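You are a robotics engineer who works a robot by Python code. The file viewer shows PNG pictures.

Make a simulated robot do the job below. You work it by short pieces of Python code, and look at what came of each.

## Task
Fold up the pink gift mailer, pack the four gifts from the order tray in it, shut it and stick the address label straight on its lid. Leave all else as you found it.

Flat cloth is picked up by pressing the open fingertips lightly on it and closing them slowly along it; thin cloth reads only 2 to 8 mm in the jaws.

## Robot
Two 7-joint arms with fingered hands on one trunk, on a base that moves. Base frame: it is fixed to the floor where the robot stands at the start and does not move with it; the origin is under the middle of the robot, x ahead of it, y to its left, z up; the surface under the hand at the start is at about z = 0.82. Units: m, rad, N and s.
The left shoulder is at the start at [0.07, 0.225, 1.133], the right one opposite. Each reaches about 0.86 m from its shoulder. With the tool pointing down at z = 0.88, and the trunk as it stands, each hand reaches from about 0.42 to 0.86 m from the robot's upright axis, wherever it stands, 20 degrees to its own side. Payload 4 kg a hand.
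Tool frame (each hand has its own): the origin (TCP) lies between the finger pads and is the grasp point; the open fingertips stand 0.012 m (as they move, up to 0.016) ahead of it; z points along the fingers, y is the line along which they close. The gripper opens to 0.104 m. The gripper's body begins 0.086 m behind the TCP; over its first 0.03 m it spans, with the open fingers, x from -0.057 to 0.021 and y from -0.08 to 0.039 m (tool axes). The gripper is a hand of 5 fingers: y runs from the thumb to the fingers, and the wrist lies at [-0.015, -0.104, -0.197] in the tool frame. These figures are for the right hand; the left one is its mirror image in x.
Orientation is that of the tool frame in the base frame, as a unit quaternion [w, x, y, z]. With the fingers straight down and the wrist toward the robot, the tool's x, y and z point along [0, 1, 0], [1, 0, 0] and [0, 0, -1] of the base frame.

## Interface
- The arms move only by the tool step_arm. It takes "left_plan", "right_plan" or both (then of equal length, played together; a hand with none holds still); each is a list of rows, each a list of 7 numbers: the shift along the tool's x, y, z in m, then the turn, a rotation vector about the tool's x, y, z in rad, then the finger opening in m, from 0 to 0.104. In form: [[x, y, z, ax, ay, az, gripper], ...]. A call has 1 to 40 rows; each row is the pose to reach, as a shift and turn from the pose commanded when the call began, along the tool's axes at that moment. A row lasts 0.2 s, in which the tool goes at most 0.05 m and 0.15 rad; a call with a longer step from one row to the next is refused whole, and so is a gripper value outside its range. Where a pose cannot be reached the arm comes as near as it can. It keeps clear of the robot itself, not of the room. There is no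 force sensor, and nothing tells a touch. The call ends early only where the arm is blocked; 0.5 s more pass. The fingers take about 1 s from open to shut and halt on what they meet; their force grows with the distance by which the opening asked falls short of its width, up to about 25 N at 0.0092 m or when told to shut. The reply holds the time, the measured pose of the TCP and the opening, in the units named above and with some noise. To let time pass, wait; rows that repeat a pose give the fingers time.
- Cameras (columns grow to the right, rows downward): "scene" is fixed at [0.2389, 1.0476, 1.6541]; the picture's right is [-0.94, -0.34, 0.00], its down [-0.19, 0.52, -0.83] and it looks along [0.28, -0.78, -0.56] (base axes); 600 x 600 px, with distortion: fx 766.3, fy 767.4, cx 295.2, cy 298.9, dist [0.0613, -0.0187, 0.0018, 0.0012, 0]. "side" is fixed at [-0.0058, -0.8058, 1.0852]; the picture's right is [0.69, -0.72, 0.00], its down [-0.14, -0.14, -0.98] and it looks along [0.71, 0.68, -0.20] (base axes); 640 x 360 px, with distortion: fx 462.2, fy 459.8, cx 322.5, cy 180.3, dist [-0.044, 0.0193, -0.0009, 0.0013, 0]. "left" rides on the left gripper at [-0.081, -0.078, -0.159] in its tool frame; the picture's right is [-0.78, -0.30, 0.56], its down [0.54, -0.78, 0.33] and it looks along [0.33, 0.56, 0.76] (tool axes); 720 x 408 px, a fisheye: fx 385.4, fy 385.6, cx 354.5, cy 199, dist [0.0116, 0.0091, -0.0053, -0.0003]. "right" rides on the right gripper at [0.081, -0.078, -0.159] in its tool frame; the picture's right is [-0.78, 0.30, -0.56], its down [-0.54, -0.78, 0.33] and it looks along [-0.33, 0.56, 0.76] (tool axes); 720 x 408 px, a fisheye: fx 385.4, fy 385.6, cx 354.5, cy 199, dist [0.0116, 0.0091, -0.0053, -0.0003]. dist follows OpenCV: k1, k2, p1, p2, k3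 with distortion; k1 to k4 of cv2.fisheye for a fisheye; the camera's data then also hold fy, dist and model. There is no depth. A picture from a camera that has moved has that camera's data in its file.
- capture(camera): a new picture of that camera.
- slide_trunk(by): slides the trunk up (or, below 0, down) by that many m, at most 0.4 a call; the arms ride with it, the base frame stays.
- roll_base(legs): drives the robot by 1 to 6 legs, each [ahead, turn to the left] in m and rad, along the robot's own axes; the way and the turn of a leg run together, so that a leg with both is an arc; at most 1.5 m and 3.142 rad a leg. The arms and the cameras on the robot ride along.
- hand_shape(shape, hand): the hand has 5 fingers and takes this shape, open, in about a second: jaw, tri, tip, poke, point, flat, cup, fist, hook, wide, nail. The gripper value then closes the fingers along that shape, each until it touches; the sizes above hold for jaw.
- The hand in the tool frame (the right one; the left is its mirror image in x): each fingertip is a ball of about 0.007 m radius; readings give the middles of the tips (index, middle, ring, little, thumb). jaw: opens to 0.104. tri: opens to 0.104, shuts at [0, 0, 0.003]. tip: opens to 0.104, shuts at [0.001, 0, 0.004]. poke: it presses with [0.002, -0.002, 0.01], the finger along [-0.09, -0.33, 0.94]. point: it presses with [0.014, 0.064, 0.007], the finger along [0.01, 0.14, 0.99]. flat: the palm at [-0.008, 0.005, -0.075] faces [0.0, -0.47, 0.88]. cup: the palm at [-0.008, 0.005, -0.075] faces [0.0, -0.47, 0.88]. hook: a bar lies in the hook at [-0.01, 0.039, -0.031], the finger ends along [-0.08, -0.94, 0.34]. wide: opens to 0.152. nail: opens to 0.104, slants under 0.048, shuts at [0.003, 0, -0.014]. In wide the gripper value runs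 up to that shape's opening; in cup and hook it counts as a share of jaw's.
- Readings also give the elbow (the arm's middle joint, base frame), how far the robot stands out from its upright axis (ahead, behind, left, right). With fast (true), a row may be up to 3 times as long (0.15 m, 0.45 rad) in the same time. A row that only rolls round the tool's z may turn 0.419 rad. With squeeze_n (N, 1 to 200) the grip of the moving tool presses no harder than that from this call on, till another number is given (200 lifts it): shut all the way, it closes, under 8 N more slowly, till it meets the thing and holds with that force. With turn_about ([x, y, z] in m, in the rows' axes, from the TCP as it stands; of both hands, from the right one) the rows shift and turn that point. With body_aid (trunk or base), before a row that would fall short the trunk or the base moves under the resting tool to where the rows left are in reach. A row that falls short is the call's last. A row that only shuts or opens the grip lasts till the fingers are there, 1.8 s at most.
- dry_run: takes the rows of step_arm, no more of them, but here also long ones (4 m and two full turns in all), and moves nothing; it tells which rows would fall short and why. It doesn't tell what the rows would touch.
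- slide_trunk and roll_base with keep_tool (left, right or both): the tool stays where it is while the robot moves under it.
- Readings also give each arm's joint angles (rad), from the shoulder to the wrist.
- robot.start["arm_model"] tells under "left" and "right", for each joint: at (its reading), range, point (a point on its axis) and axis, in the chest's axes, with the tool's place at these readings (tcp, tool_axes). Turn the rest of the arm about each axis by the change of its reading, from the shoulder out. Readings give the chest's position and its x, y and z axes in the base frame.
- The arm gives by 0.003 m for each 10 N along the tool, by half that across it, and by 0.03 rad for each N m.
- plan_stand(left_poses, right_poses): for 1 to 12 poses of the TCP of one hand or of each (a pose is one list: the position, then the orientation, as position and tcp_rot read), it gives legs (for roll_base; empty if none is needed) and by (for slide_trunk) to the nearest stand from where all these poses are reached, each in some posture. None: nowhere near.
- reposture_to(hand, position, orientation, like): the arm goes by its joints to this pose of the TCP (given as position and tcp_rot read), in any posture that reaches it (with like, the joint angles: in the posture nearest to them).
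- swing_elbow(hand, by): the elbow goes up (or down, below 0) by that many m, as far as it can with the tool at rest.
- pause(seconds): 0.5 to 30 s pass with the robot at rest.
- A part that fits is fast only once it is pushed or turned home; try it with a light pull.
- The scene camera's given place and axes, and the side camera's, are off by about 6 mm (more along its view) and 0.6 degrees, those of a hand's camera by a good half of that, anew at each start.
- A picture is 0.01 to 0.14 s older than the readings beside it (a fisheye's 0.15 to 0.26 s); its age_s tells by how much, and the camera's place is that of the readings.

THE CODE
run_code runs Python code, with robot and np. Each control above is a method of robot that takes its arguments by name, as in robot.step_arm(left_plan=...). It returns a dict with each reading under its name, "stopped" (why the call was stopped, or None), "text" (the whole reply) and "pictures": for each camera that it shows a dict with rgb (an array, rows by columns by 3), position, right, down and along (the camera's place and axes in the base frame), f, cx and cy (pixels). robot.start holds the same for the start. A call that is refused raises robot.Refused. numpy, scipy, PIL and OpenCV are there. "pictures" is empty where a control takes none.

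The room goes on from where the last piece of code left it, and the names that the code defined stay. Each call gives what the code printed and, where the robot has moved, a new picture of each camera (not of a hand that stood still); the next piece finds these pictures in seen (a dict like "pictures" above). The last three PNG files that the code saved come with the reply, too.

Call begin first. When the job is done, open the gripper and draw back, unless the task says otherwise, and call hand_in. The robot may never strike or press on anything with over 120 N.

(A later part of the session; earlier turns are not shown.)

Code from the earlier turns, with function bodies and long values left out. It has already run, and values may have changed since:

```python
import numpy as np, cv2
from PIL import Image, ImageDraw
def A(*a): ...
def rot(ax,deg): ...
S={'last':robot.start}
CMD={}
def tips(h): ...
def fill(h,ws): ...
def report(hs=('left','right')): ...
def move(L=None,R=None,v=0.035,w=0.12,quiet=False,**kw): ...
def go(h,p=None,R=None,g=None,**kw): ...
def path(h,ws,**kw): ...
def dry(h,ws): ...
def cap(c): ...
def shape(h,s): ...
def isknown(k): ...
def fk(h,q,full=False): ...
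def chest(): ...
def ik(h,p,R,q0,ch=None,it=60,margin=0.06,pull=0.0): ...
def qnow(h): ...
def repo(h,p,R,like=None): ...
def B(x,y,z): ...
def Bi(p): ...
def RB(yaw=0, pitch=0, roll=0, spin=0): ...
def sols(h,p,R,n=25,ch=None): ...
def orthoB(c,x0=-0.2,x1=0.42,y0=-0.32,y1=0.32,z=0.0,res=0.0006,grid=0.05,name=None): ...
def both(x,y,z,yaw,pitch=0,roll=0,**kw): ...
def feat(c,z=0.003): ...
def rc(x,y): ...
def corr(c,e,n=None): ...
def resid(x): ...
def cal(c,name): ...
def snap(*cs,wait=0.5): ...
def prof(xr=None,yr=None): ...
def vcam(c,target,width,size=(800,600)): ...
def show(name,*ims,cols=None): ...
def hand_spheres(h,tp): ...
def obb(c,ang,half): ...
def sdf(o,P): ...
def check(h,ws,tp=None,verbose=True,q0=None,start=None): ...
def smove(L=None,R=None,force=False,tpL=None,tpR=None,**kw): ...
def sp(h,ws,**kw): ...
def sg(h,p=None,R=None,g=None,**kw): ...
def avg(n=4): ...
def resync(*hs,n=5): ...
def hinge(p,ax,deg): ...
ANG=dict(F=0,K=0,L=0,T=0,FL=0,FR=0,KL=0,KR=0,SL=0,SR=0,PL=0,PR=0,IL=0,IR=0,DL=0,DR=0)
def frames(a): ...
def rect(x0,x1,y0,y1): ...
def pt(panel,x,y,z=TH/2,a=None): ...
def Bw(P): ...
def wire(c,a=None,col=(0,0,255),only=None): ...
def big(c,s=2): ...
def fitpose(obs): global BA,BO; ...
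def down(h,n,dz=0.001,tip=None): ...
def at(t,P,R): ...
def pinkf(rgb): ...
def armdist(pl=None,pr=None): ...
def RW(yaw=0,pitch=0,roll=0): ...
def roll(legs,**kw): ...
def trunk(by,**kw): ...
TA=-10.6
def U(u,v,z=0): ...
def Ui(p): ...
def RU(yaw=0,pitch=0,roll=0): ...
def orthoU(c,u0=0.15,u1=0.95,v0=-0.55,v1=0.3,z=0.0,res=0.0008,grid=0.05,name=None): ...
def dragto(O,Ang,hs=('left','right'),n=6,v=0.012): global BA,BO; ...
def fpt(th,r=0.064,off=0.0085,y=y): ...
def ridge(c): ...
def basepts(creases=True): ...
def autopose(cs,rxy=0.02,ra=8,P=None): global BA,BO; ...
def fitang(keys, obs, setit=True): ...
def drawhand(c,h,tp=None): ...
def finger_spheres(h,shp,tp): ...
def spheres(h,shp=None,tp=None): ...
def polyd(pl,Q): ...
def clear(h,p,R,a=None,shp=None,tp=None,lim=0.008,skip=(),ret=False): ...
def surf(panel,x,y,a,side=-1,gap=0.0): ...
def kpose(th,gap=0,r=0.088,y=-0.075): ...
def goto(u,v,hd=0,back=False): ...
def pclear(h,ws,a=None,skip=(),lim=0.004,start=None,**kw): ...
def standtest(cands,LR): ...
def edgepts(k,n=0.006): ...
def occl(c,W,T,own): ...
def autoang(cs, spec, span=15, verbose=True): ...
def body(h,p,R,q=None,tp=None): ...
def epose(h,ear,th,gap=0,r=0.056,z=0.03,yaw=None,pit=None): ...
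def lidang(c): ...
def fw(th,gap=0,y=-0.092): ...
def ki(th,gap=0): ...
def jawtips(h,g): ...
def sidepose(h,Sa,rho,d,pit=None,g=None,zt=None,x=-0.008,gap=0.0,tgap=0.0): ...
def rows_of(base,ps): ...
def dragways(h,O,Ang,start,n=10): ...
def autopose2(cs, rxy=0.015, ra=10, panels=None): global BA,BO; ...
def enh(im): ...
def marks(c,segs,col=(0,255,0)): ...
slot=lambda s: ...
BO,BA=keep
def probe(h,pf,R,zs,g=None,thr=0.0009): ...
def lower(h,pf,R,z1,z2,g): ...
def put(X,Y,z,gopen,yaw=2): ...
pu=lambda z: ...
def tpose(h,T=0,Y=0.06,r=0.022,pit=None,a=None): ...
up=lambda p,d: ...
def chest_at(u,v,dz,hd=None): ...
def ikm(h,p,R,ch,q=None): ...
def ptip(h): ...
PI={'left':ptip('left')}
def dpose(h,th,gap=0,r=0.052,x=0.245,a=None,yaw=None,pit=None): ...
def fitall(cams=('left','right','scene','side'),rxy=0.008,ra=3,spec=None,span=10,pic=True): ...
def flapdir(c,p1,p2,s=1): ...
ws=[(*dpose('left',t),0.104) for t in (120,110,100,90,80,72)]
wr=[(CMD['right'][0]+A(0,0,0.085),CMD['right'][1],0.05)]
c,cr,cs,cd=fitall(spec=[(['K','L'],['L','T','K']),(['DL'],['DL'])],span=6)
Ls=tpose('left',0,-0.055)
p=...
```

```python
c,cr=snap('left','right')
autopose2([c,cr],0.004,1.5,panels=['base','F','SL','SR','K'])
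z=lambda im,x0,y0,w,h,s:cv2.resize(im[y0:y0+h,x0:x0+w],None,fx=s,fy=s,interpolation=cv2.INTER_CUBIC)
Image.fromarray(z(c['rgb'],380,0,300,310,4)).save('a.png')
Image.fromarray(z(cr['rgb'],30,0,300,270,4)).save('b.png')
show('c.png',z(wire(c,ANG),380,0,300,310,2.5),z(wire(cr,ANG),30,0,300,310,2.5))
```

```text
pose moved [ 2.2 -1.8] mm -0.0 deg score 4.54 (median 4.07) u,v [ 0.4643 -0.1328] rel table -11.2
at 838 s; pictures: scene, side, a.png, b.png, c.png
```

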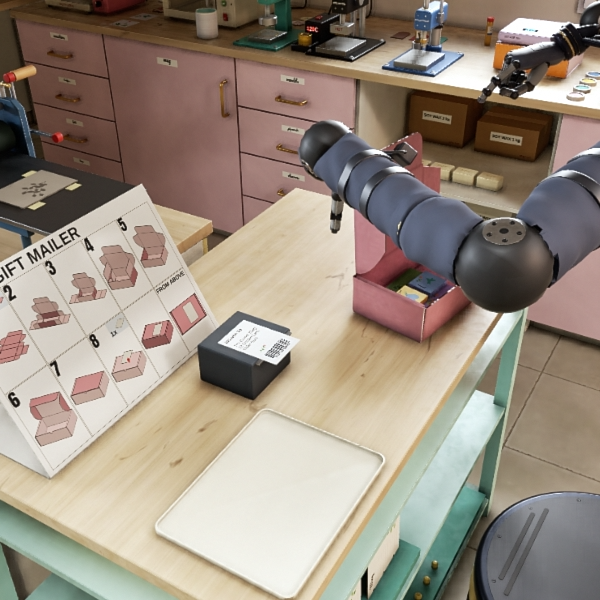

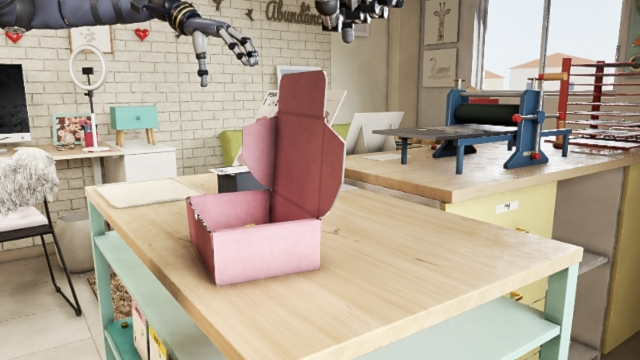

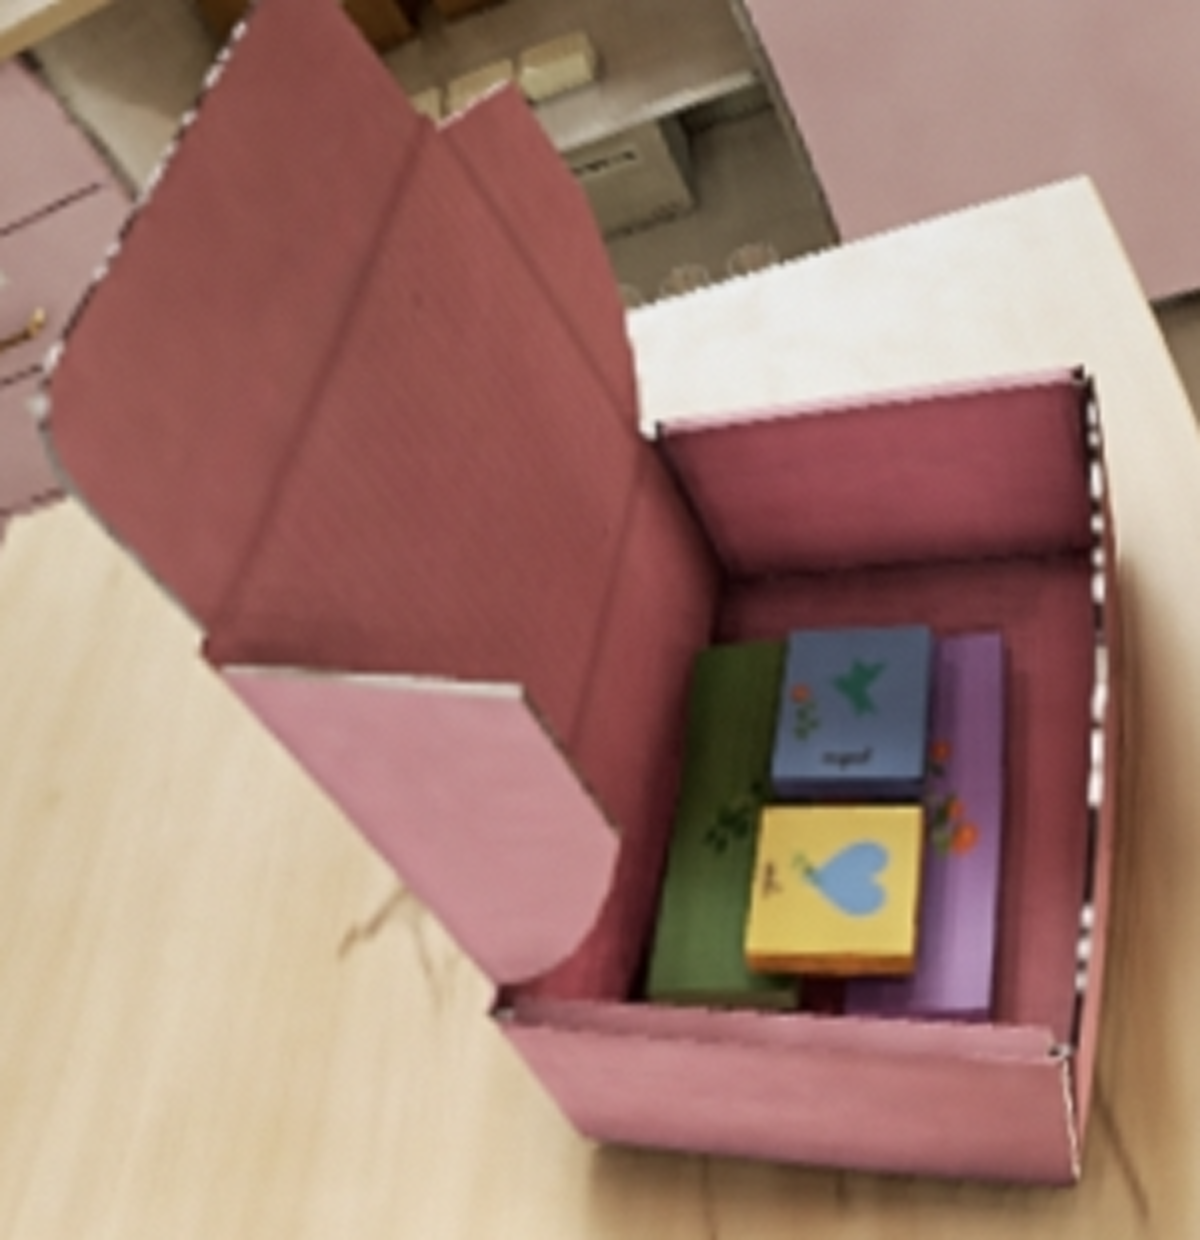

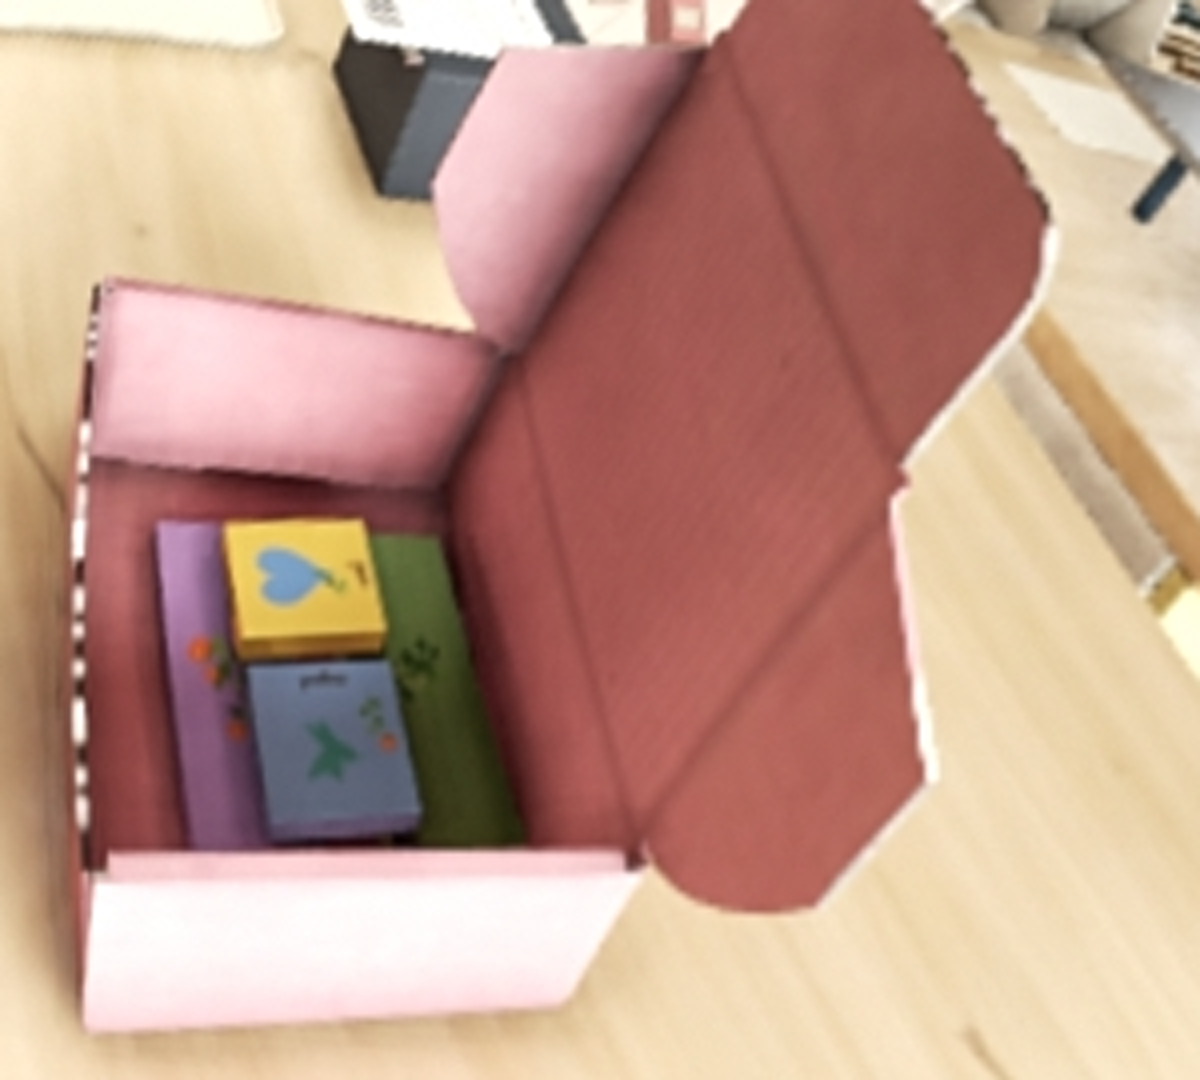

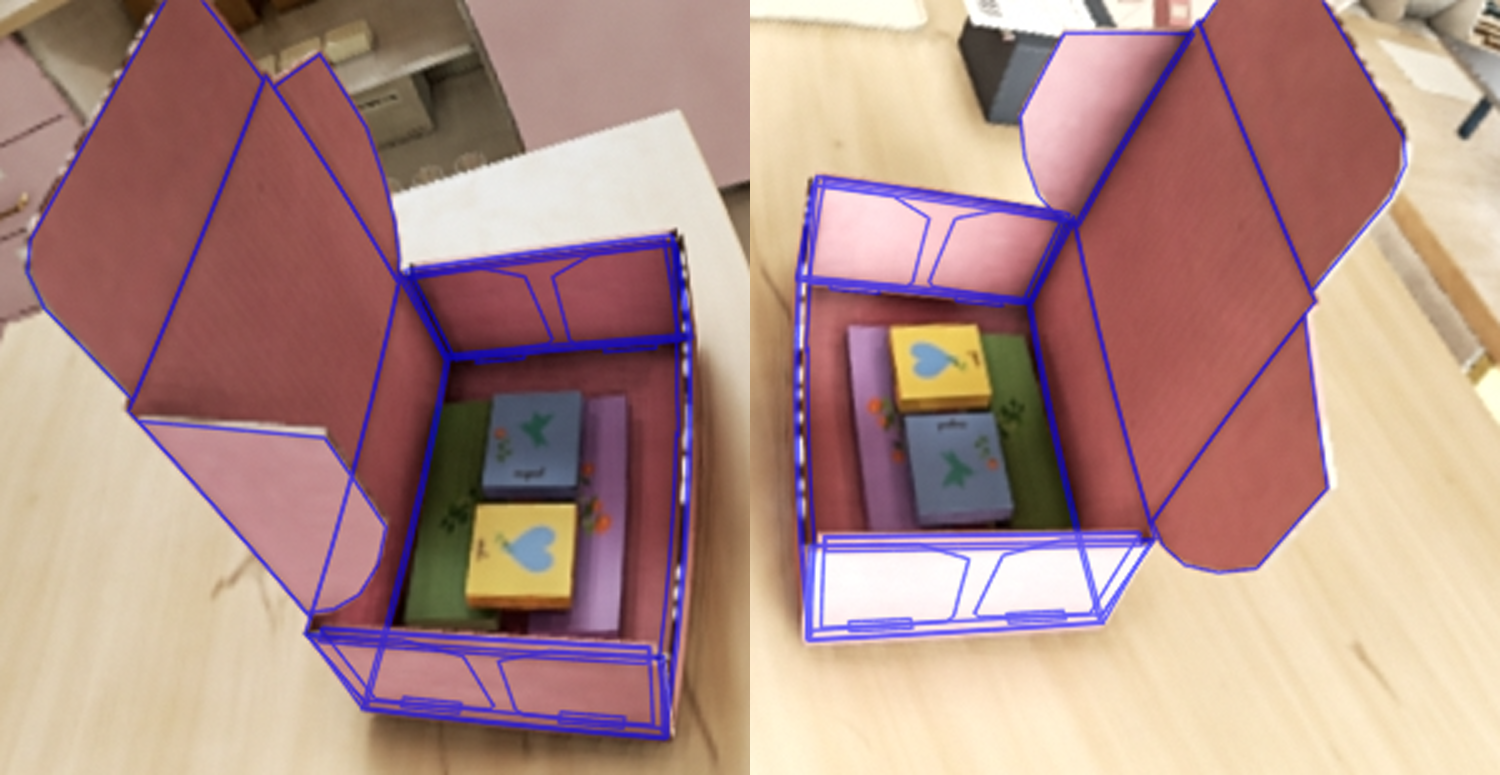

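```python
Ls=tpose('left',0,-0.055); Ls=(Ls[0],rot('z',-3)@Ls[1])
p0=dpose('right',0,gap=0.02,r=0.10); p1=dpose('right',0,gap=0.018)
wr=[(p0[0]+A(0,0,0.04),p0[1],0.104),(*p0,0.104),(*p1,0.104)]
d=pclear('right',wr,a=ANG); print(d); assert d>3
sp('right',wr)
wl=[(B(0.05,0.17,0.335),RB(-20,8),0.05),(Ls[0]+A(0,0,0.085),Ls[1],0.05),(Ls[0],Ls[1],0.05)]
d=pclear('left',wl,a=ANG); print(d); assert d>3
sp('left',wl,v=0.03)
go('left',None,None,0.014); go('left',None,None,0.0,squeeze_n=200)
S['last']=robot.pause(seconds=0.5)
c,cr,cs,cd=fitall(spec=[(['L'],['L'])],span=3)
```

```text
9
right at [ 0.4688 -0.4633  0.9638] err [-0.5976 -1.0037  0.0592] mm 0.2 deg gap 0.0 q [ 0.95  0.9  -1.3   1.25  2.47 -0.96 -1.64]
9
left at [ 0.4981 -0.3028  1.0711] err [-0.5277 -0.951   0.6056] mm 0.2 deg gap 0.0498 q [ 1.2   0.22 -1.3   1.67  0.7  -1.54  1.11]
left at [ 0.4989 -0.3011  1.0706] err [0.2723 0.749  0.1056] mm 0.2 deg gap 0.0167 q [ 1.2   0.22 -1.3   1.67  0.7  -1.54  1.11]
left at [ 0.4989 -0.3015  1.0705] err [0.2723 0.349  0.0056] mm 0.1 deg gap 0.0096 q [ 1.2   0.22 -1.3   1.67  0.7  -1.53  1.11]
pose moved [-1.5 -2.7] mm -1.1 deg score 5.49 (median 4.25) u,v [ 0.4623 -0.1351] rel table -12.3
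{'L': 0.1} score 1.02 (median 0.97)
at 847 s; pictures: scene, right, left, side, a.png
```

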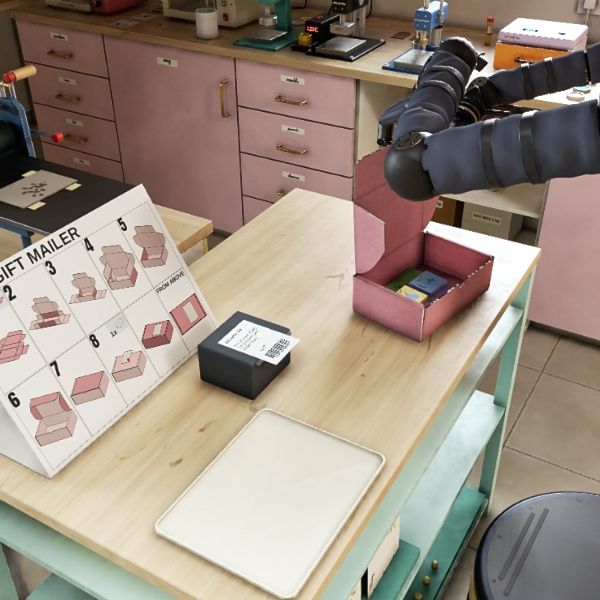

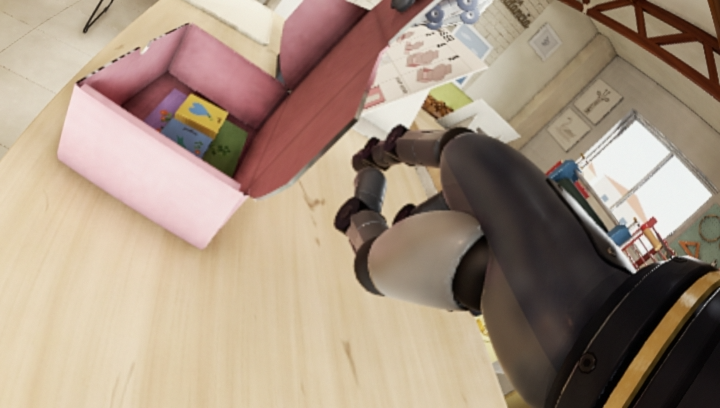

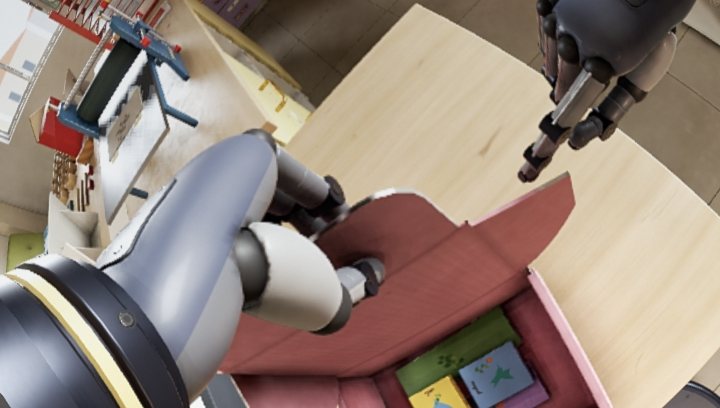

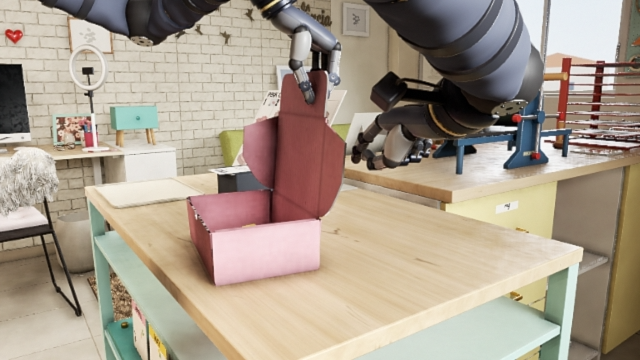

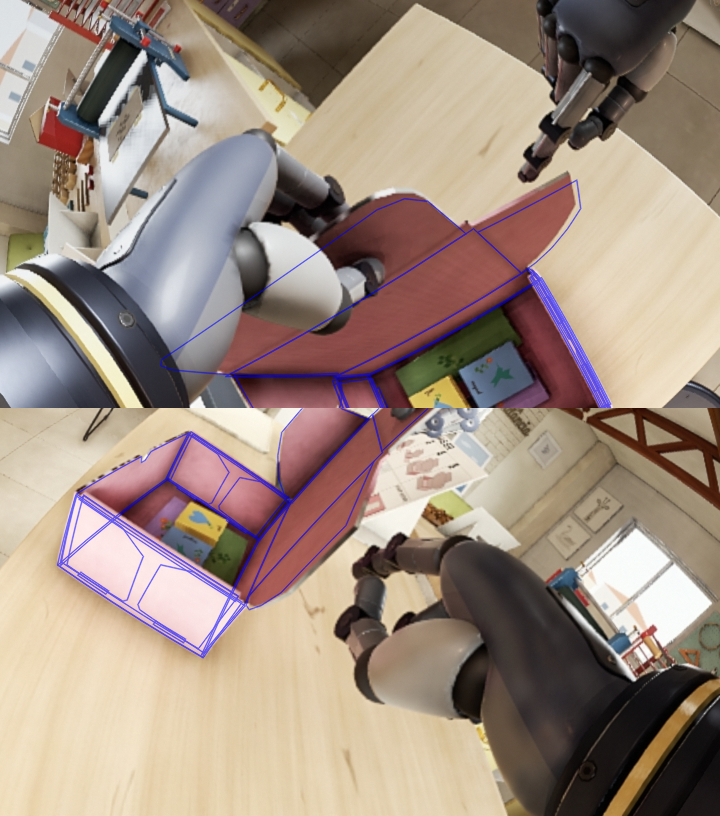

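```python
def setpose(u,v,a):
    global BO,BA
    BO=U(u,v,0); BA=TA+a
setpose(0.4643,-0.1328,-11.2); ANG['L']=0
print(S['last']['left_finger_gap'],Bi(tips('left')))
ws=[(*dpose('right',t),0.104) for t in (0,10,20,30,40,50,60,70)]
sp('right',ws,v=0.008,w=0.06)
ANG['DR']=70
c,cr,cs,cd=fitall(rxy=0.012,ra=4,spec=[(['L'],['L','DL'])],span=4)
print(S['last']['left_finger_gap'])
```

```text
0.004 [[ 0.0997 -0.0616  0.2467]
 [ 0.1016 -0.0435  0.2479]
 [ 0.1009 -0.0277  0.25  ]
 [ 0.1031 -0.0117  0.2629]
 [ 0.0882 -0.0574  0.2501]]
right at [ 0.4061 -0.4104  0.9681] err [ 0.3785 -1.5088  0.8153] mm 0.2 deg gap 0.0 q [ 0.82  1.09 -1.32  1.7   2.45 -0.58 -1.54]
pose moved [-9.7  8.6] mm -5.9 deg score 5.39 (median 3.08) u,v [ 0.4565 -0.1225] rel table -17.1
{'L': -4.9} score 1.55 (median 1.02)
0.0041
at 852 s; pictures: scene, right, side, a.png
```

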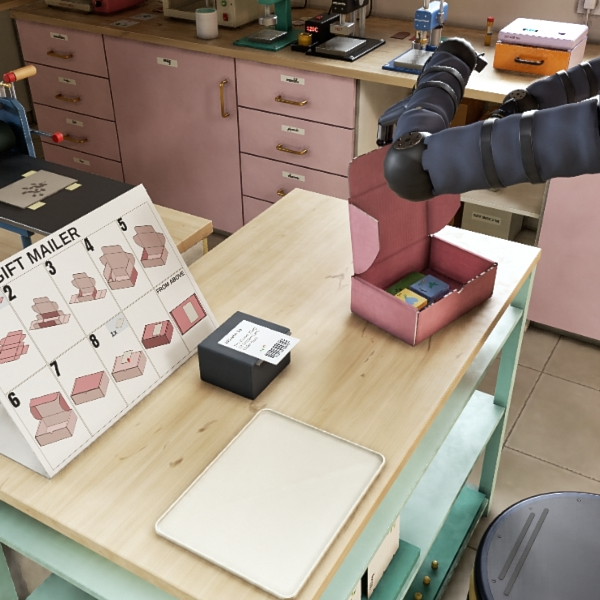

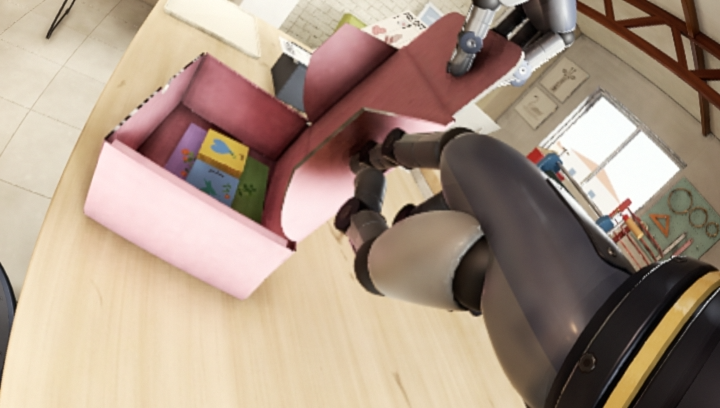

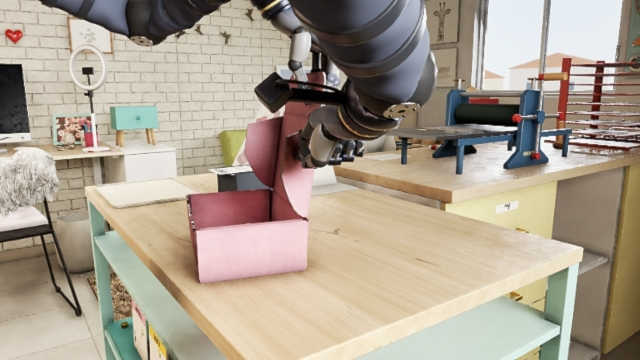

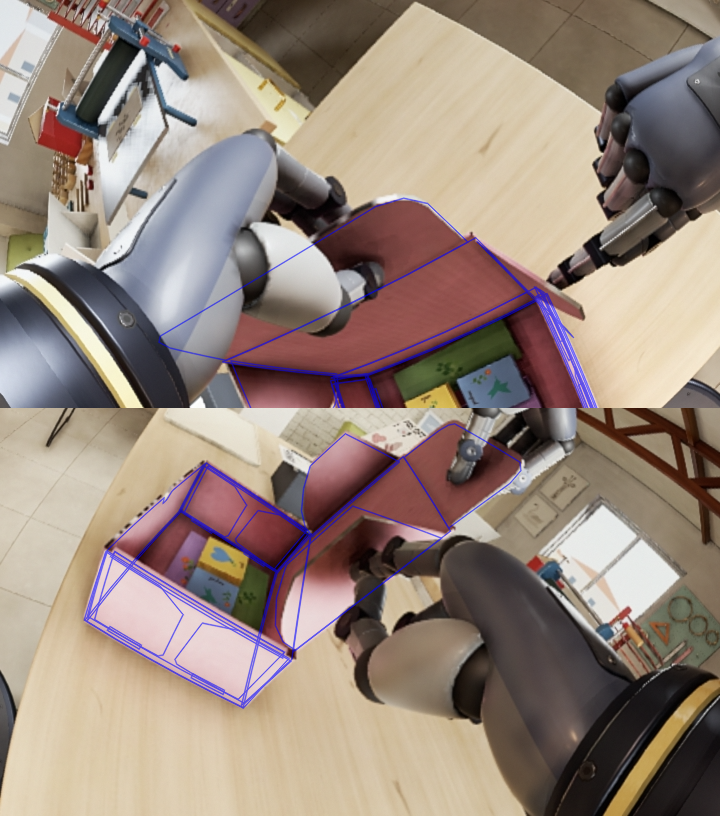

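```python
ws=[(*dpose('right',t),0.104) for t in (65,75,85,95,105)]
sp('right',ws,v=0.008,w=0.06)
ANG['DR']=100
c,cr,cs,cd=fitall(rxy=0.012,ra=5,spec=[(['L'],['L','DL']),(['DR'],['DR'])],span=8)
print(S['last']['left_finger_gap'])
```

```text
right at [ 0.3916 -0.3653  0.9692] err [ 0.4435 -1.7405 -0.3583] mm 0.3 deg gap 0.096 q [ 0.82  1.13 -1.46  1.95  2.3  -0.13 -1.32]
pose moved [-0.4 -1.5] mm 1.0 deg score 5.56 (median 3.54) u,v [ 0.4556 -0.1238] rel table -16.1
{'L': -4.5} score 1.63 (median 1.39)
{'DR': 105.7} score 2.58 (median 2.20)
0.0036
at 855 s; pictures: scene, right, side, a.png
```

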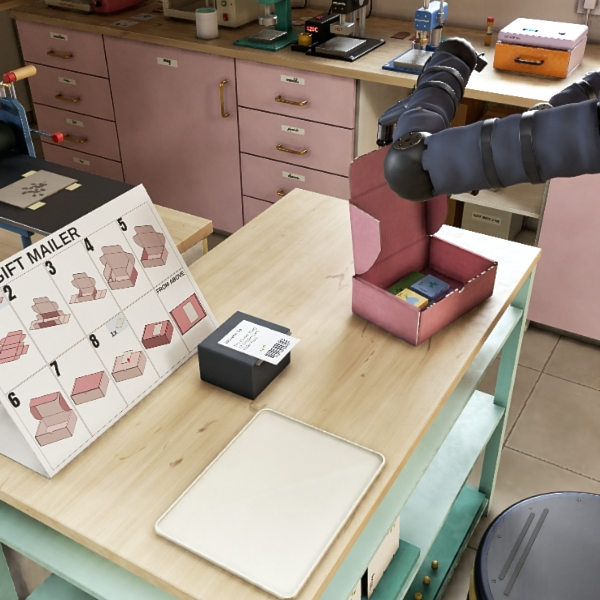

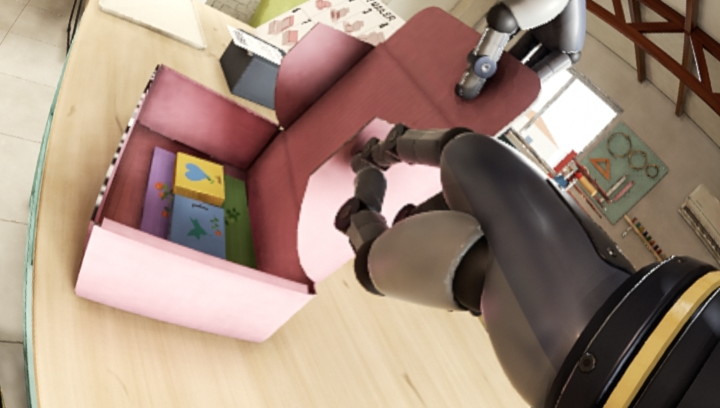

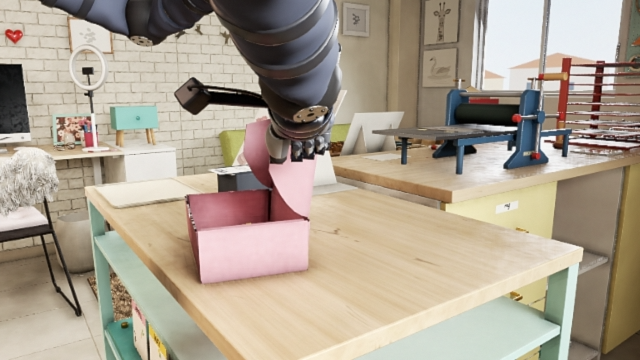

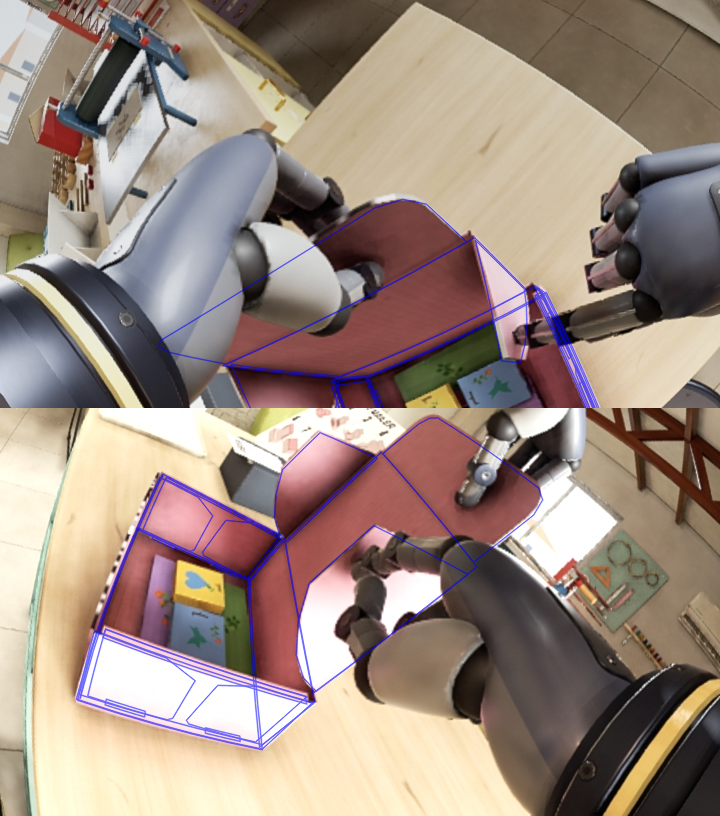

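```python
ws=[(*dpose('right',t),0.104) for t in (113,121,128)]
sp('right',ws,v=0.008,w=0.06)
ANG['DR']=127
c,cr=fitall(('left','right'),rxy=0.005,ra=2,spec=[(['L'],['L','DL']),(['DR'],['DR'])],span=5)
Image.fromarray(z(c['rgb'],400,210,180,190,5)).save('b.png')
```

```text
right at [ 0.4031 -0.3462  0.9667] err [0.0904 0.1057 0.2902] mm 0.2 deg gap 0.0 q [ 0.83  1.08 -1.51  1.96  2.29  0.02 -1.29]
pose moved [ 2.4 -1.1] mm 0.5 deg score 3.18 (median 2.37) u,v [ 0.4576 -0.1255] rel table -15.6
{'L': -2.6} score 1.43 (median 1.11)
{'DR': 132.8} score 2.53 (median 2.05)
at 856 s; pictures: scene, right, side, a.png, b.png
```

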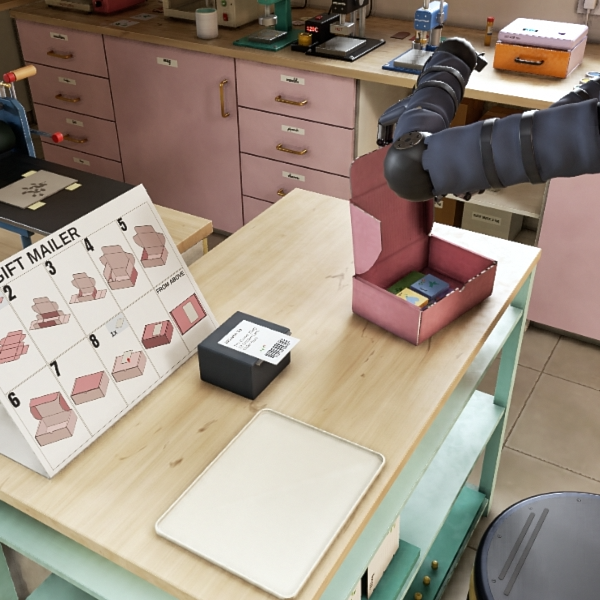

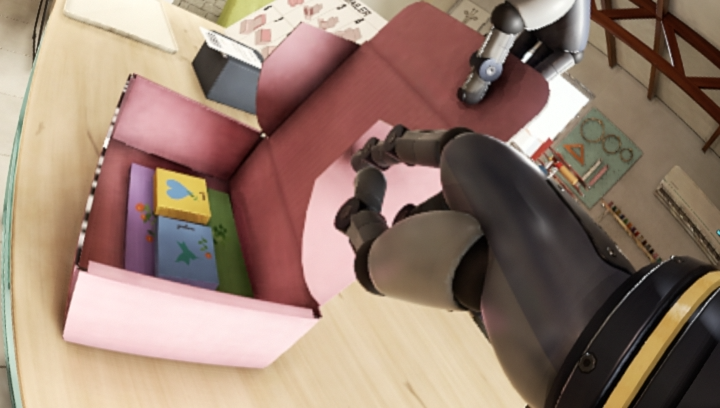

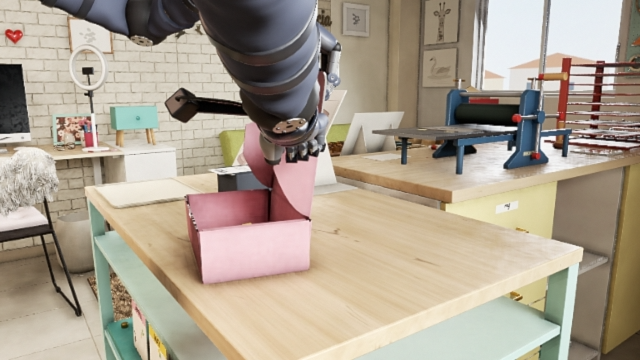

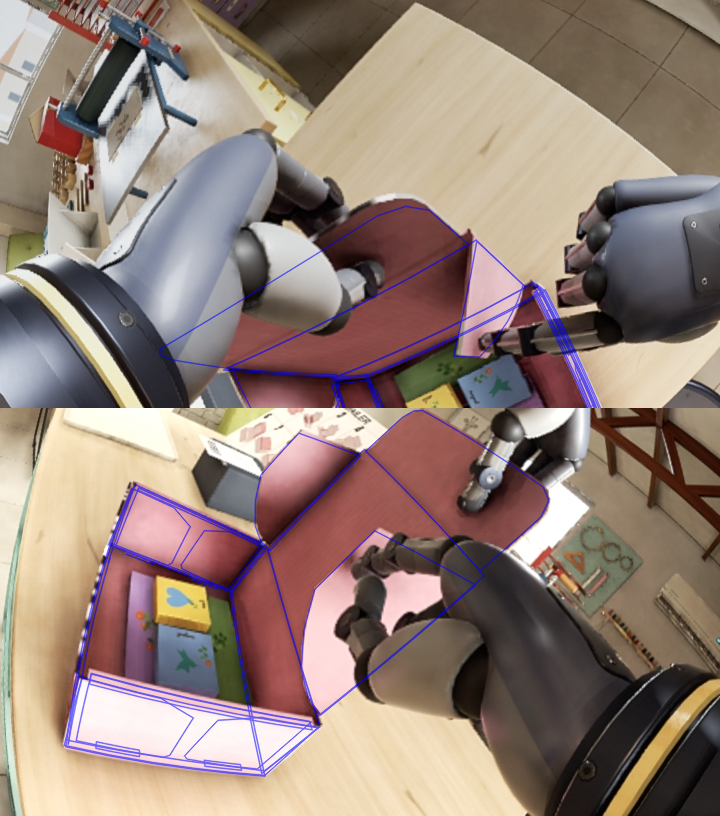

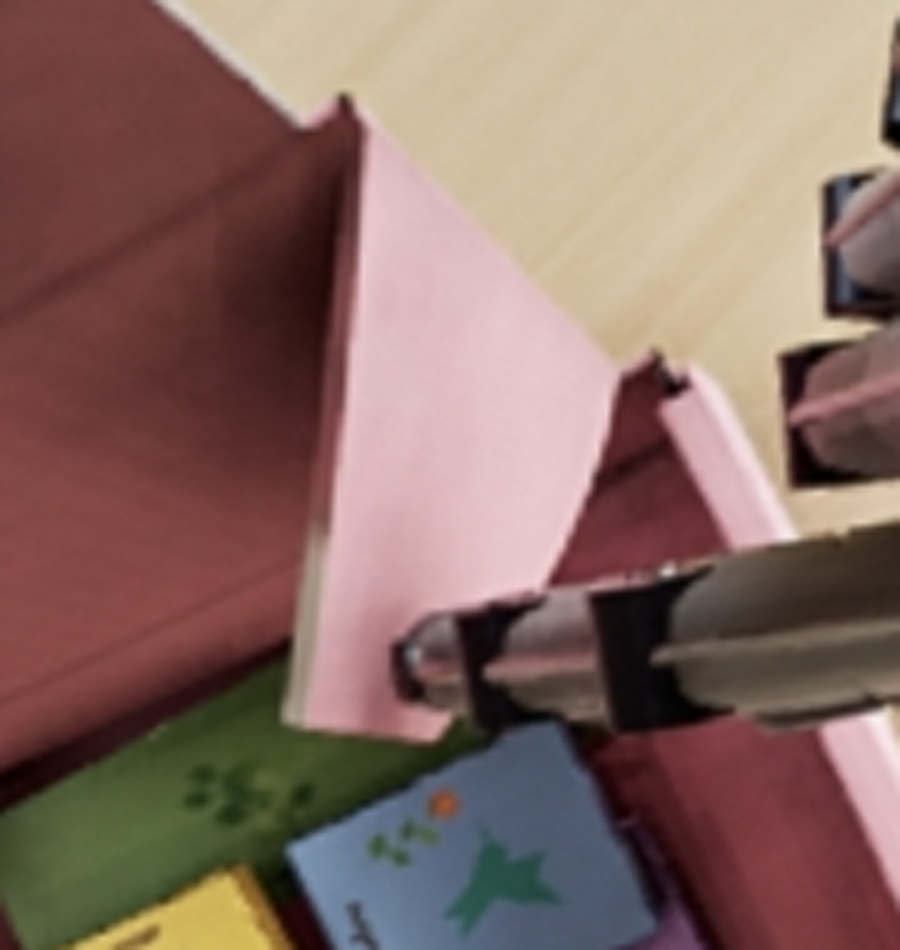

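```python
ANG['L']=-4.3
flapdir(c,(470.8,236),(458.3,354),s=-1)
ws=[(*dpose('right',t),0.104) for t in (118,108,98,88,78,70)]
sp('right',ws,v=0.01,w=0.08)
ANG['DR']=91
c,cr=snap('left','right')
autopose2([c,cr],0.005,2,panels=['base','F','SL','SR','K'])
Image.fromarray(z(c['rgb'],420,210,180,190,5)).save('b.png')
show('a.png',wire(c,ANG),wire(cr,ANG),cols=1)
```

```text
[ 0.1031 -0.1037  0.2153] [ 0.0479 -0.0652  0.202 ] len 0.06723560876162266 angle 124.94881178490898
right at [ 0.3918 -0.4019  0.969 ] err [-0.6772 -0.7489 -0.9591] mm 0.2 deg gap 0.0958 q [ 0.76  1.14 -1.3   1.81  2.42 -0.45 -1.49]
pose moved [-3.2 -4.1] mm 2.3 deg score 3.37 (median 2.14) u,v [ 0.4534 -0.1286] rel table -13.3
at 859 s; pictures: scene, right, side, b.png, a.png
```

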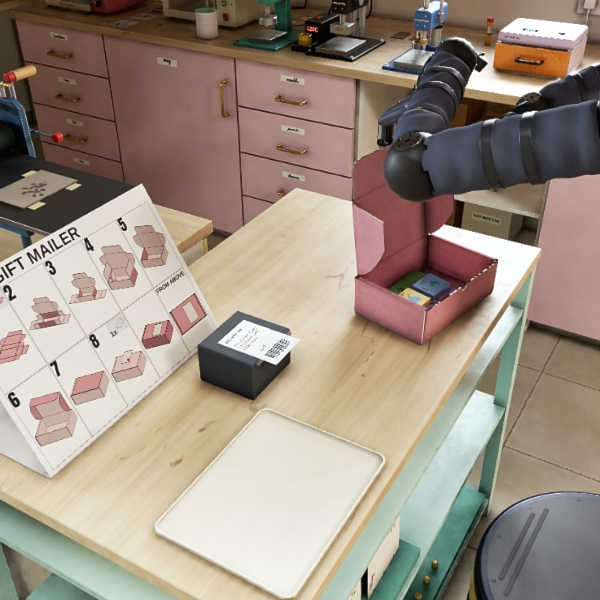

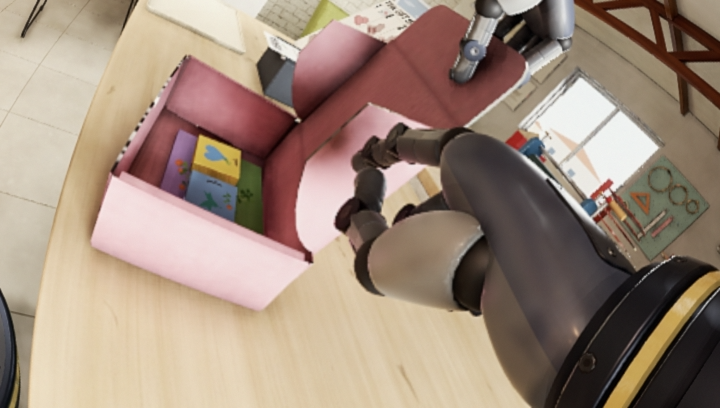

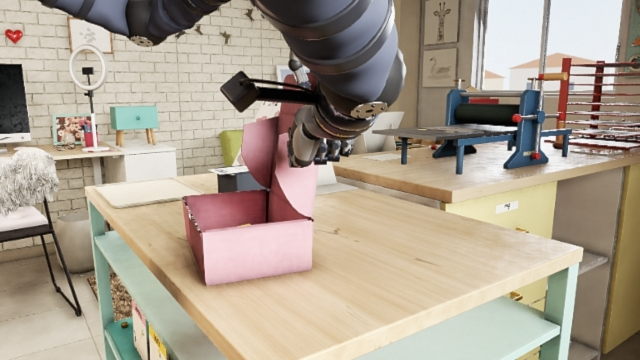

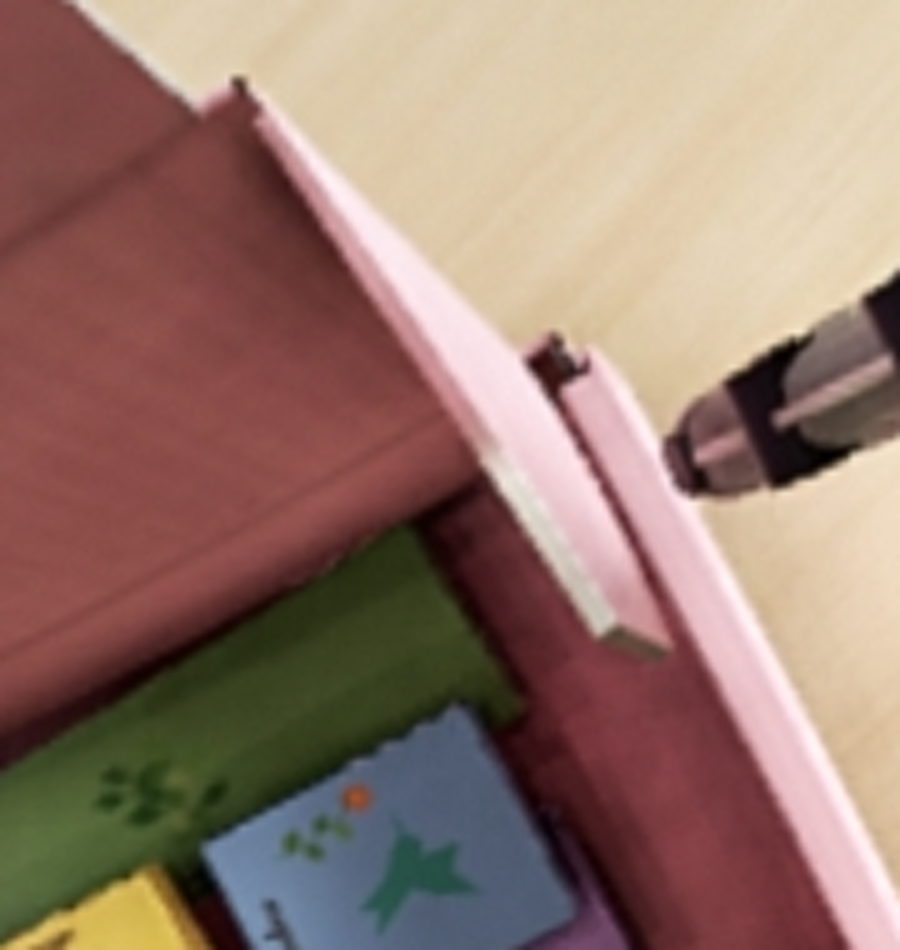

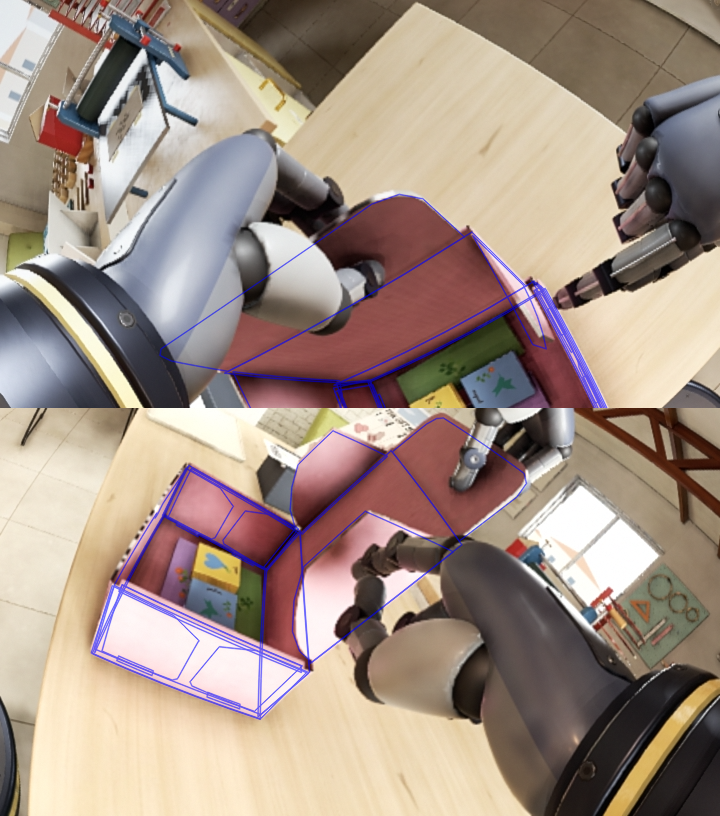

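```python
flapdir(c,(471.5,234),(541.2,336.5),s=-1)
ws=[(*dpose('right',t),0.104) for t in (80,90,100,110,120,128)]
sp('right',ws,v=0.01,w=0.07)
ANG['DR']=127
c,cr=snap('left','right')
autopose2([c,cr],0.005,3,panels=['base','F','SL','SR','K'])
Image.fromarray(z(c['rgb'],400,210,180,190,5)).save('b.png')
```

```text
[ 0.103  -0.1048  0.2153] [ 0.0351 -0.11    0.202 ] len 0.06810064913024194 angle 85.62886728039986
right at [ 0.4065 -0.3529  0.9649] err [ 0.0286 -1.4938 -1.398 ] mm 0.3 deg gap 0.0 q [ 0.75  1.07 -1.39  1.92  2.31 -0.1  -1.35]
pose moved [1.4 0.3] mm -0.3 deg score 3.19 (median 2.30) u,v [ 0.4548 -0.1287] rel table -13.6
at 861 s; pictures: scene, right, side, b.png
```

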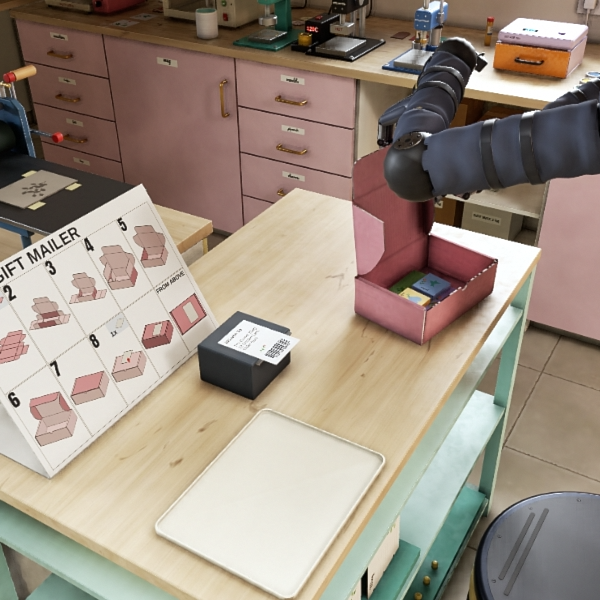

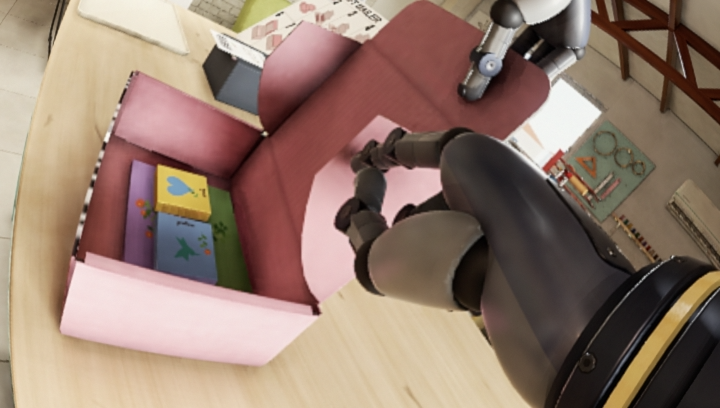

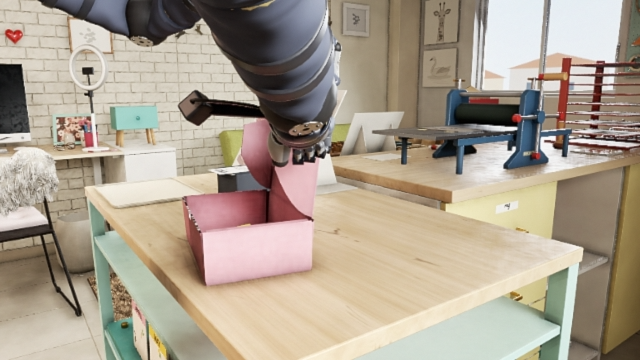

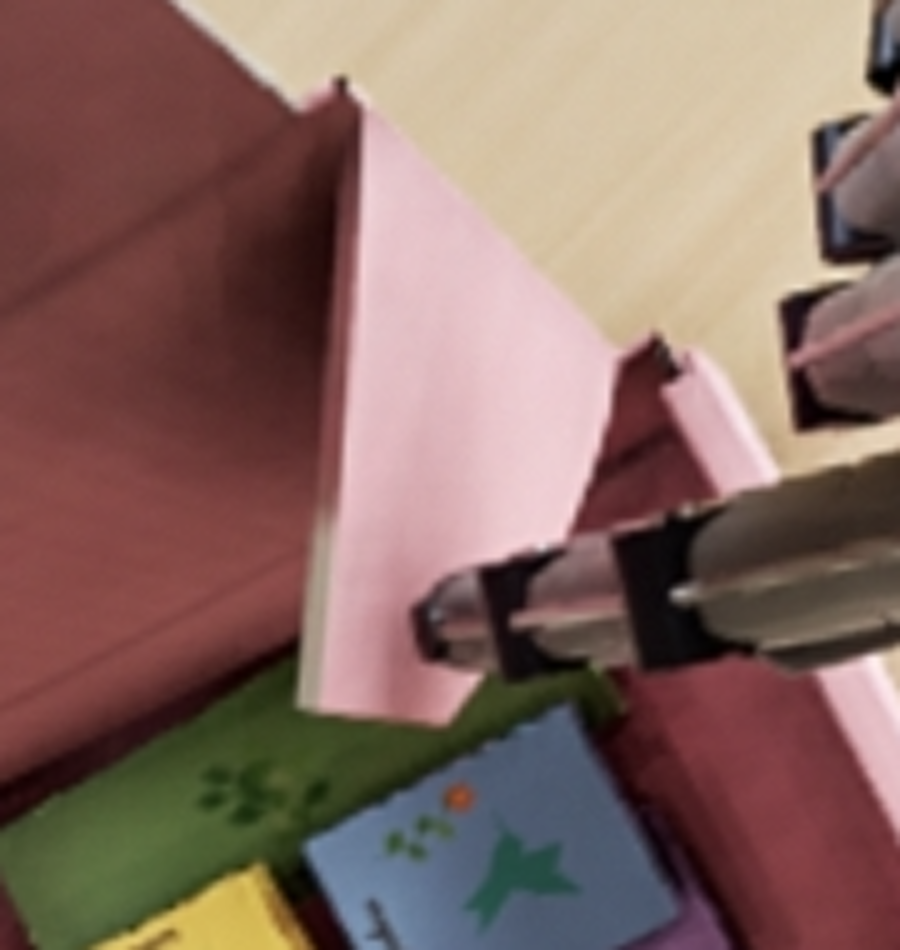

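```python
flapdir(c,(470.6,233),(462,351.6),s=-1)
sp('right',[(*dpose('right',t),0.104) for t in (132,137)],v=0.008,w=0.07)
c=snap('left')[0]; im1=z(c['rgb'],400,210,180,190,4)
sp('right',[(*dpose('right',t),0.104) for t in (125,113,101,89,78,70)],v=0.01,w=0.08)
ANG['DR']=91
c,cr=snap('left','right')
autopose2([c,cr],0.005,2,panels=['base','F','SL','SR','K'])
show('b.png',im1,z(c['rgb'],420,210,180,190,4))
```

```text
[ 0.1031 -0.104   0.2153] [ 0.0483 -0.0655  0.202 ] len 0.06690484155205279 angle 125.05344847812465
right at [ 0.4141 -0.3469  0.9639] err [ 1.4753 -1.1159 -0.9855] mm 0.3 deg gap 0.0 q [ 0.78  1.05 -1.44  1.92  2.3  -0.02 -1.32]
right at [ 0.396  -0.4073  0.9696] err [ 0.1071 -2.4701 -0.3591] mm 0.3 deg gap 0.0962 q [ 0.76  1.12 -1.28  1.77  2.42 -0.51 -1.51]
pose moved [ 1.2 -1.4] mm 0.2 deg score 3.45 (median 2.64) u,v [ 0.4556 -0.1302] rel table -13.3
at 866 s; pictures: scene, right, side, b.png
```

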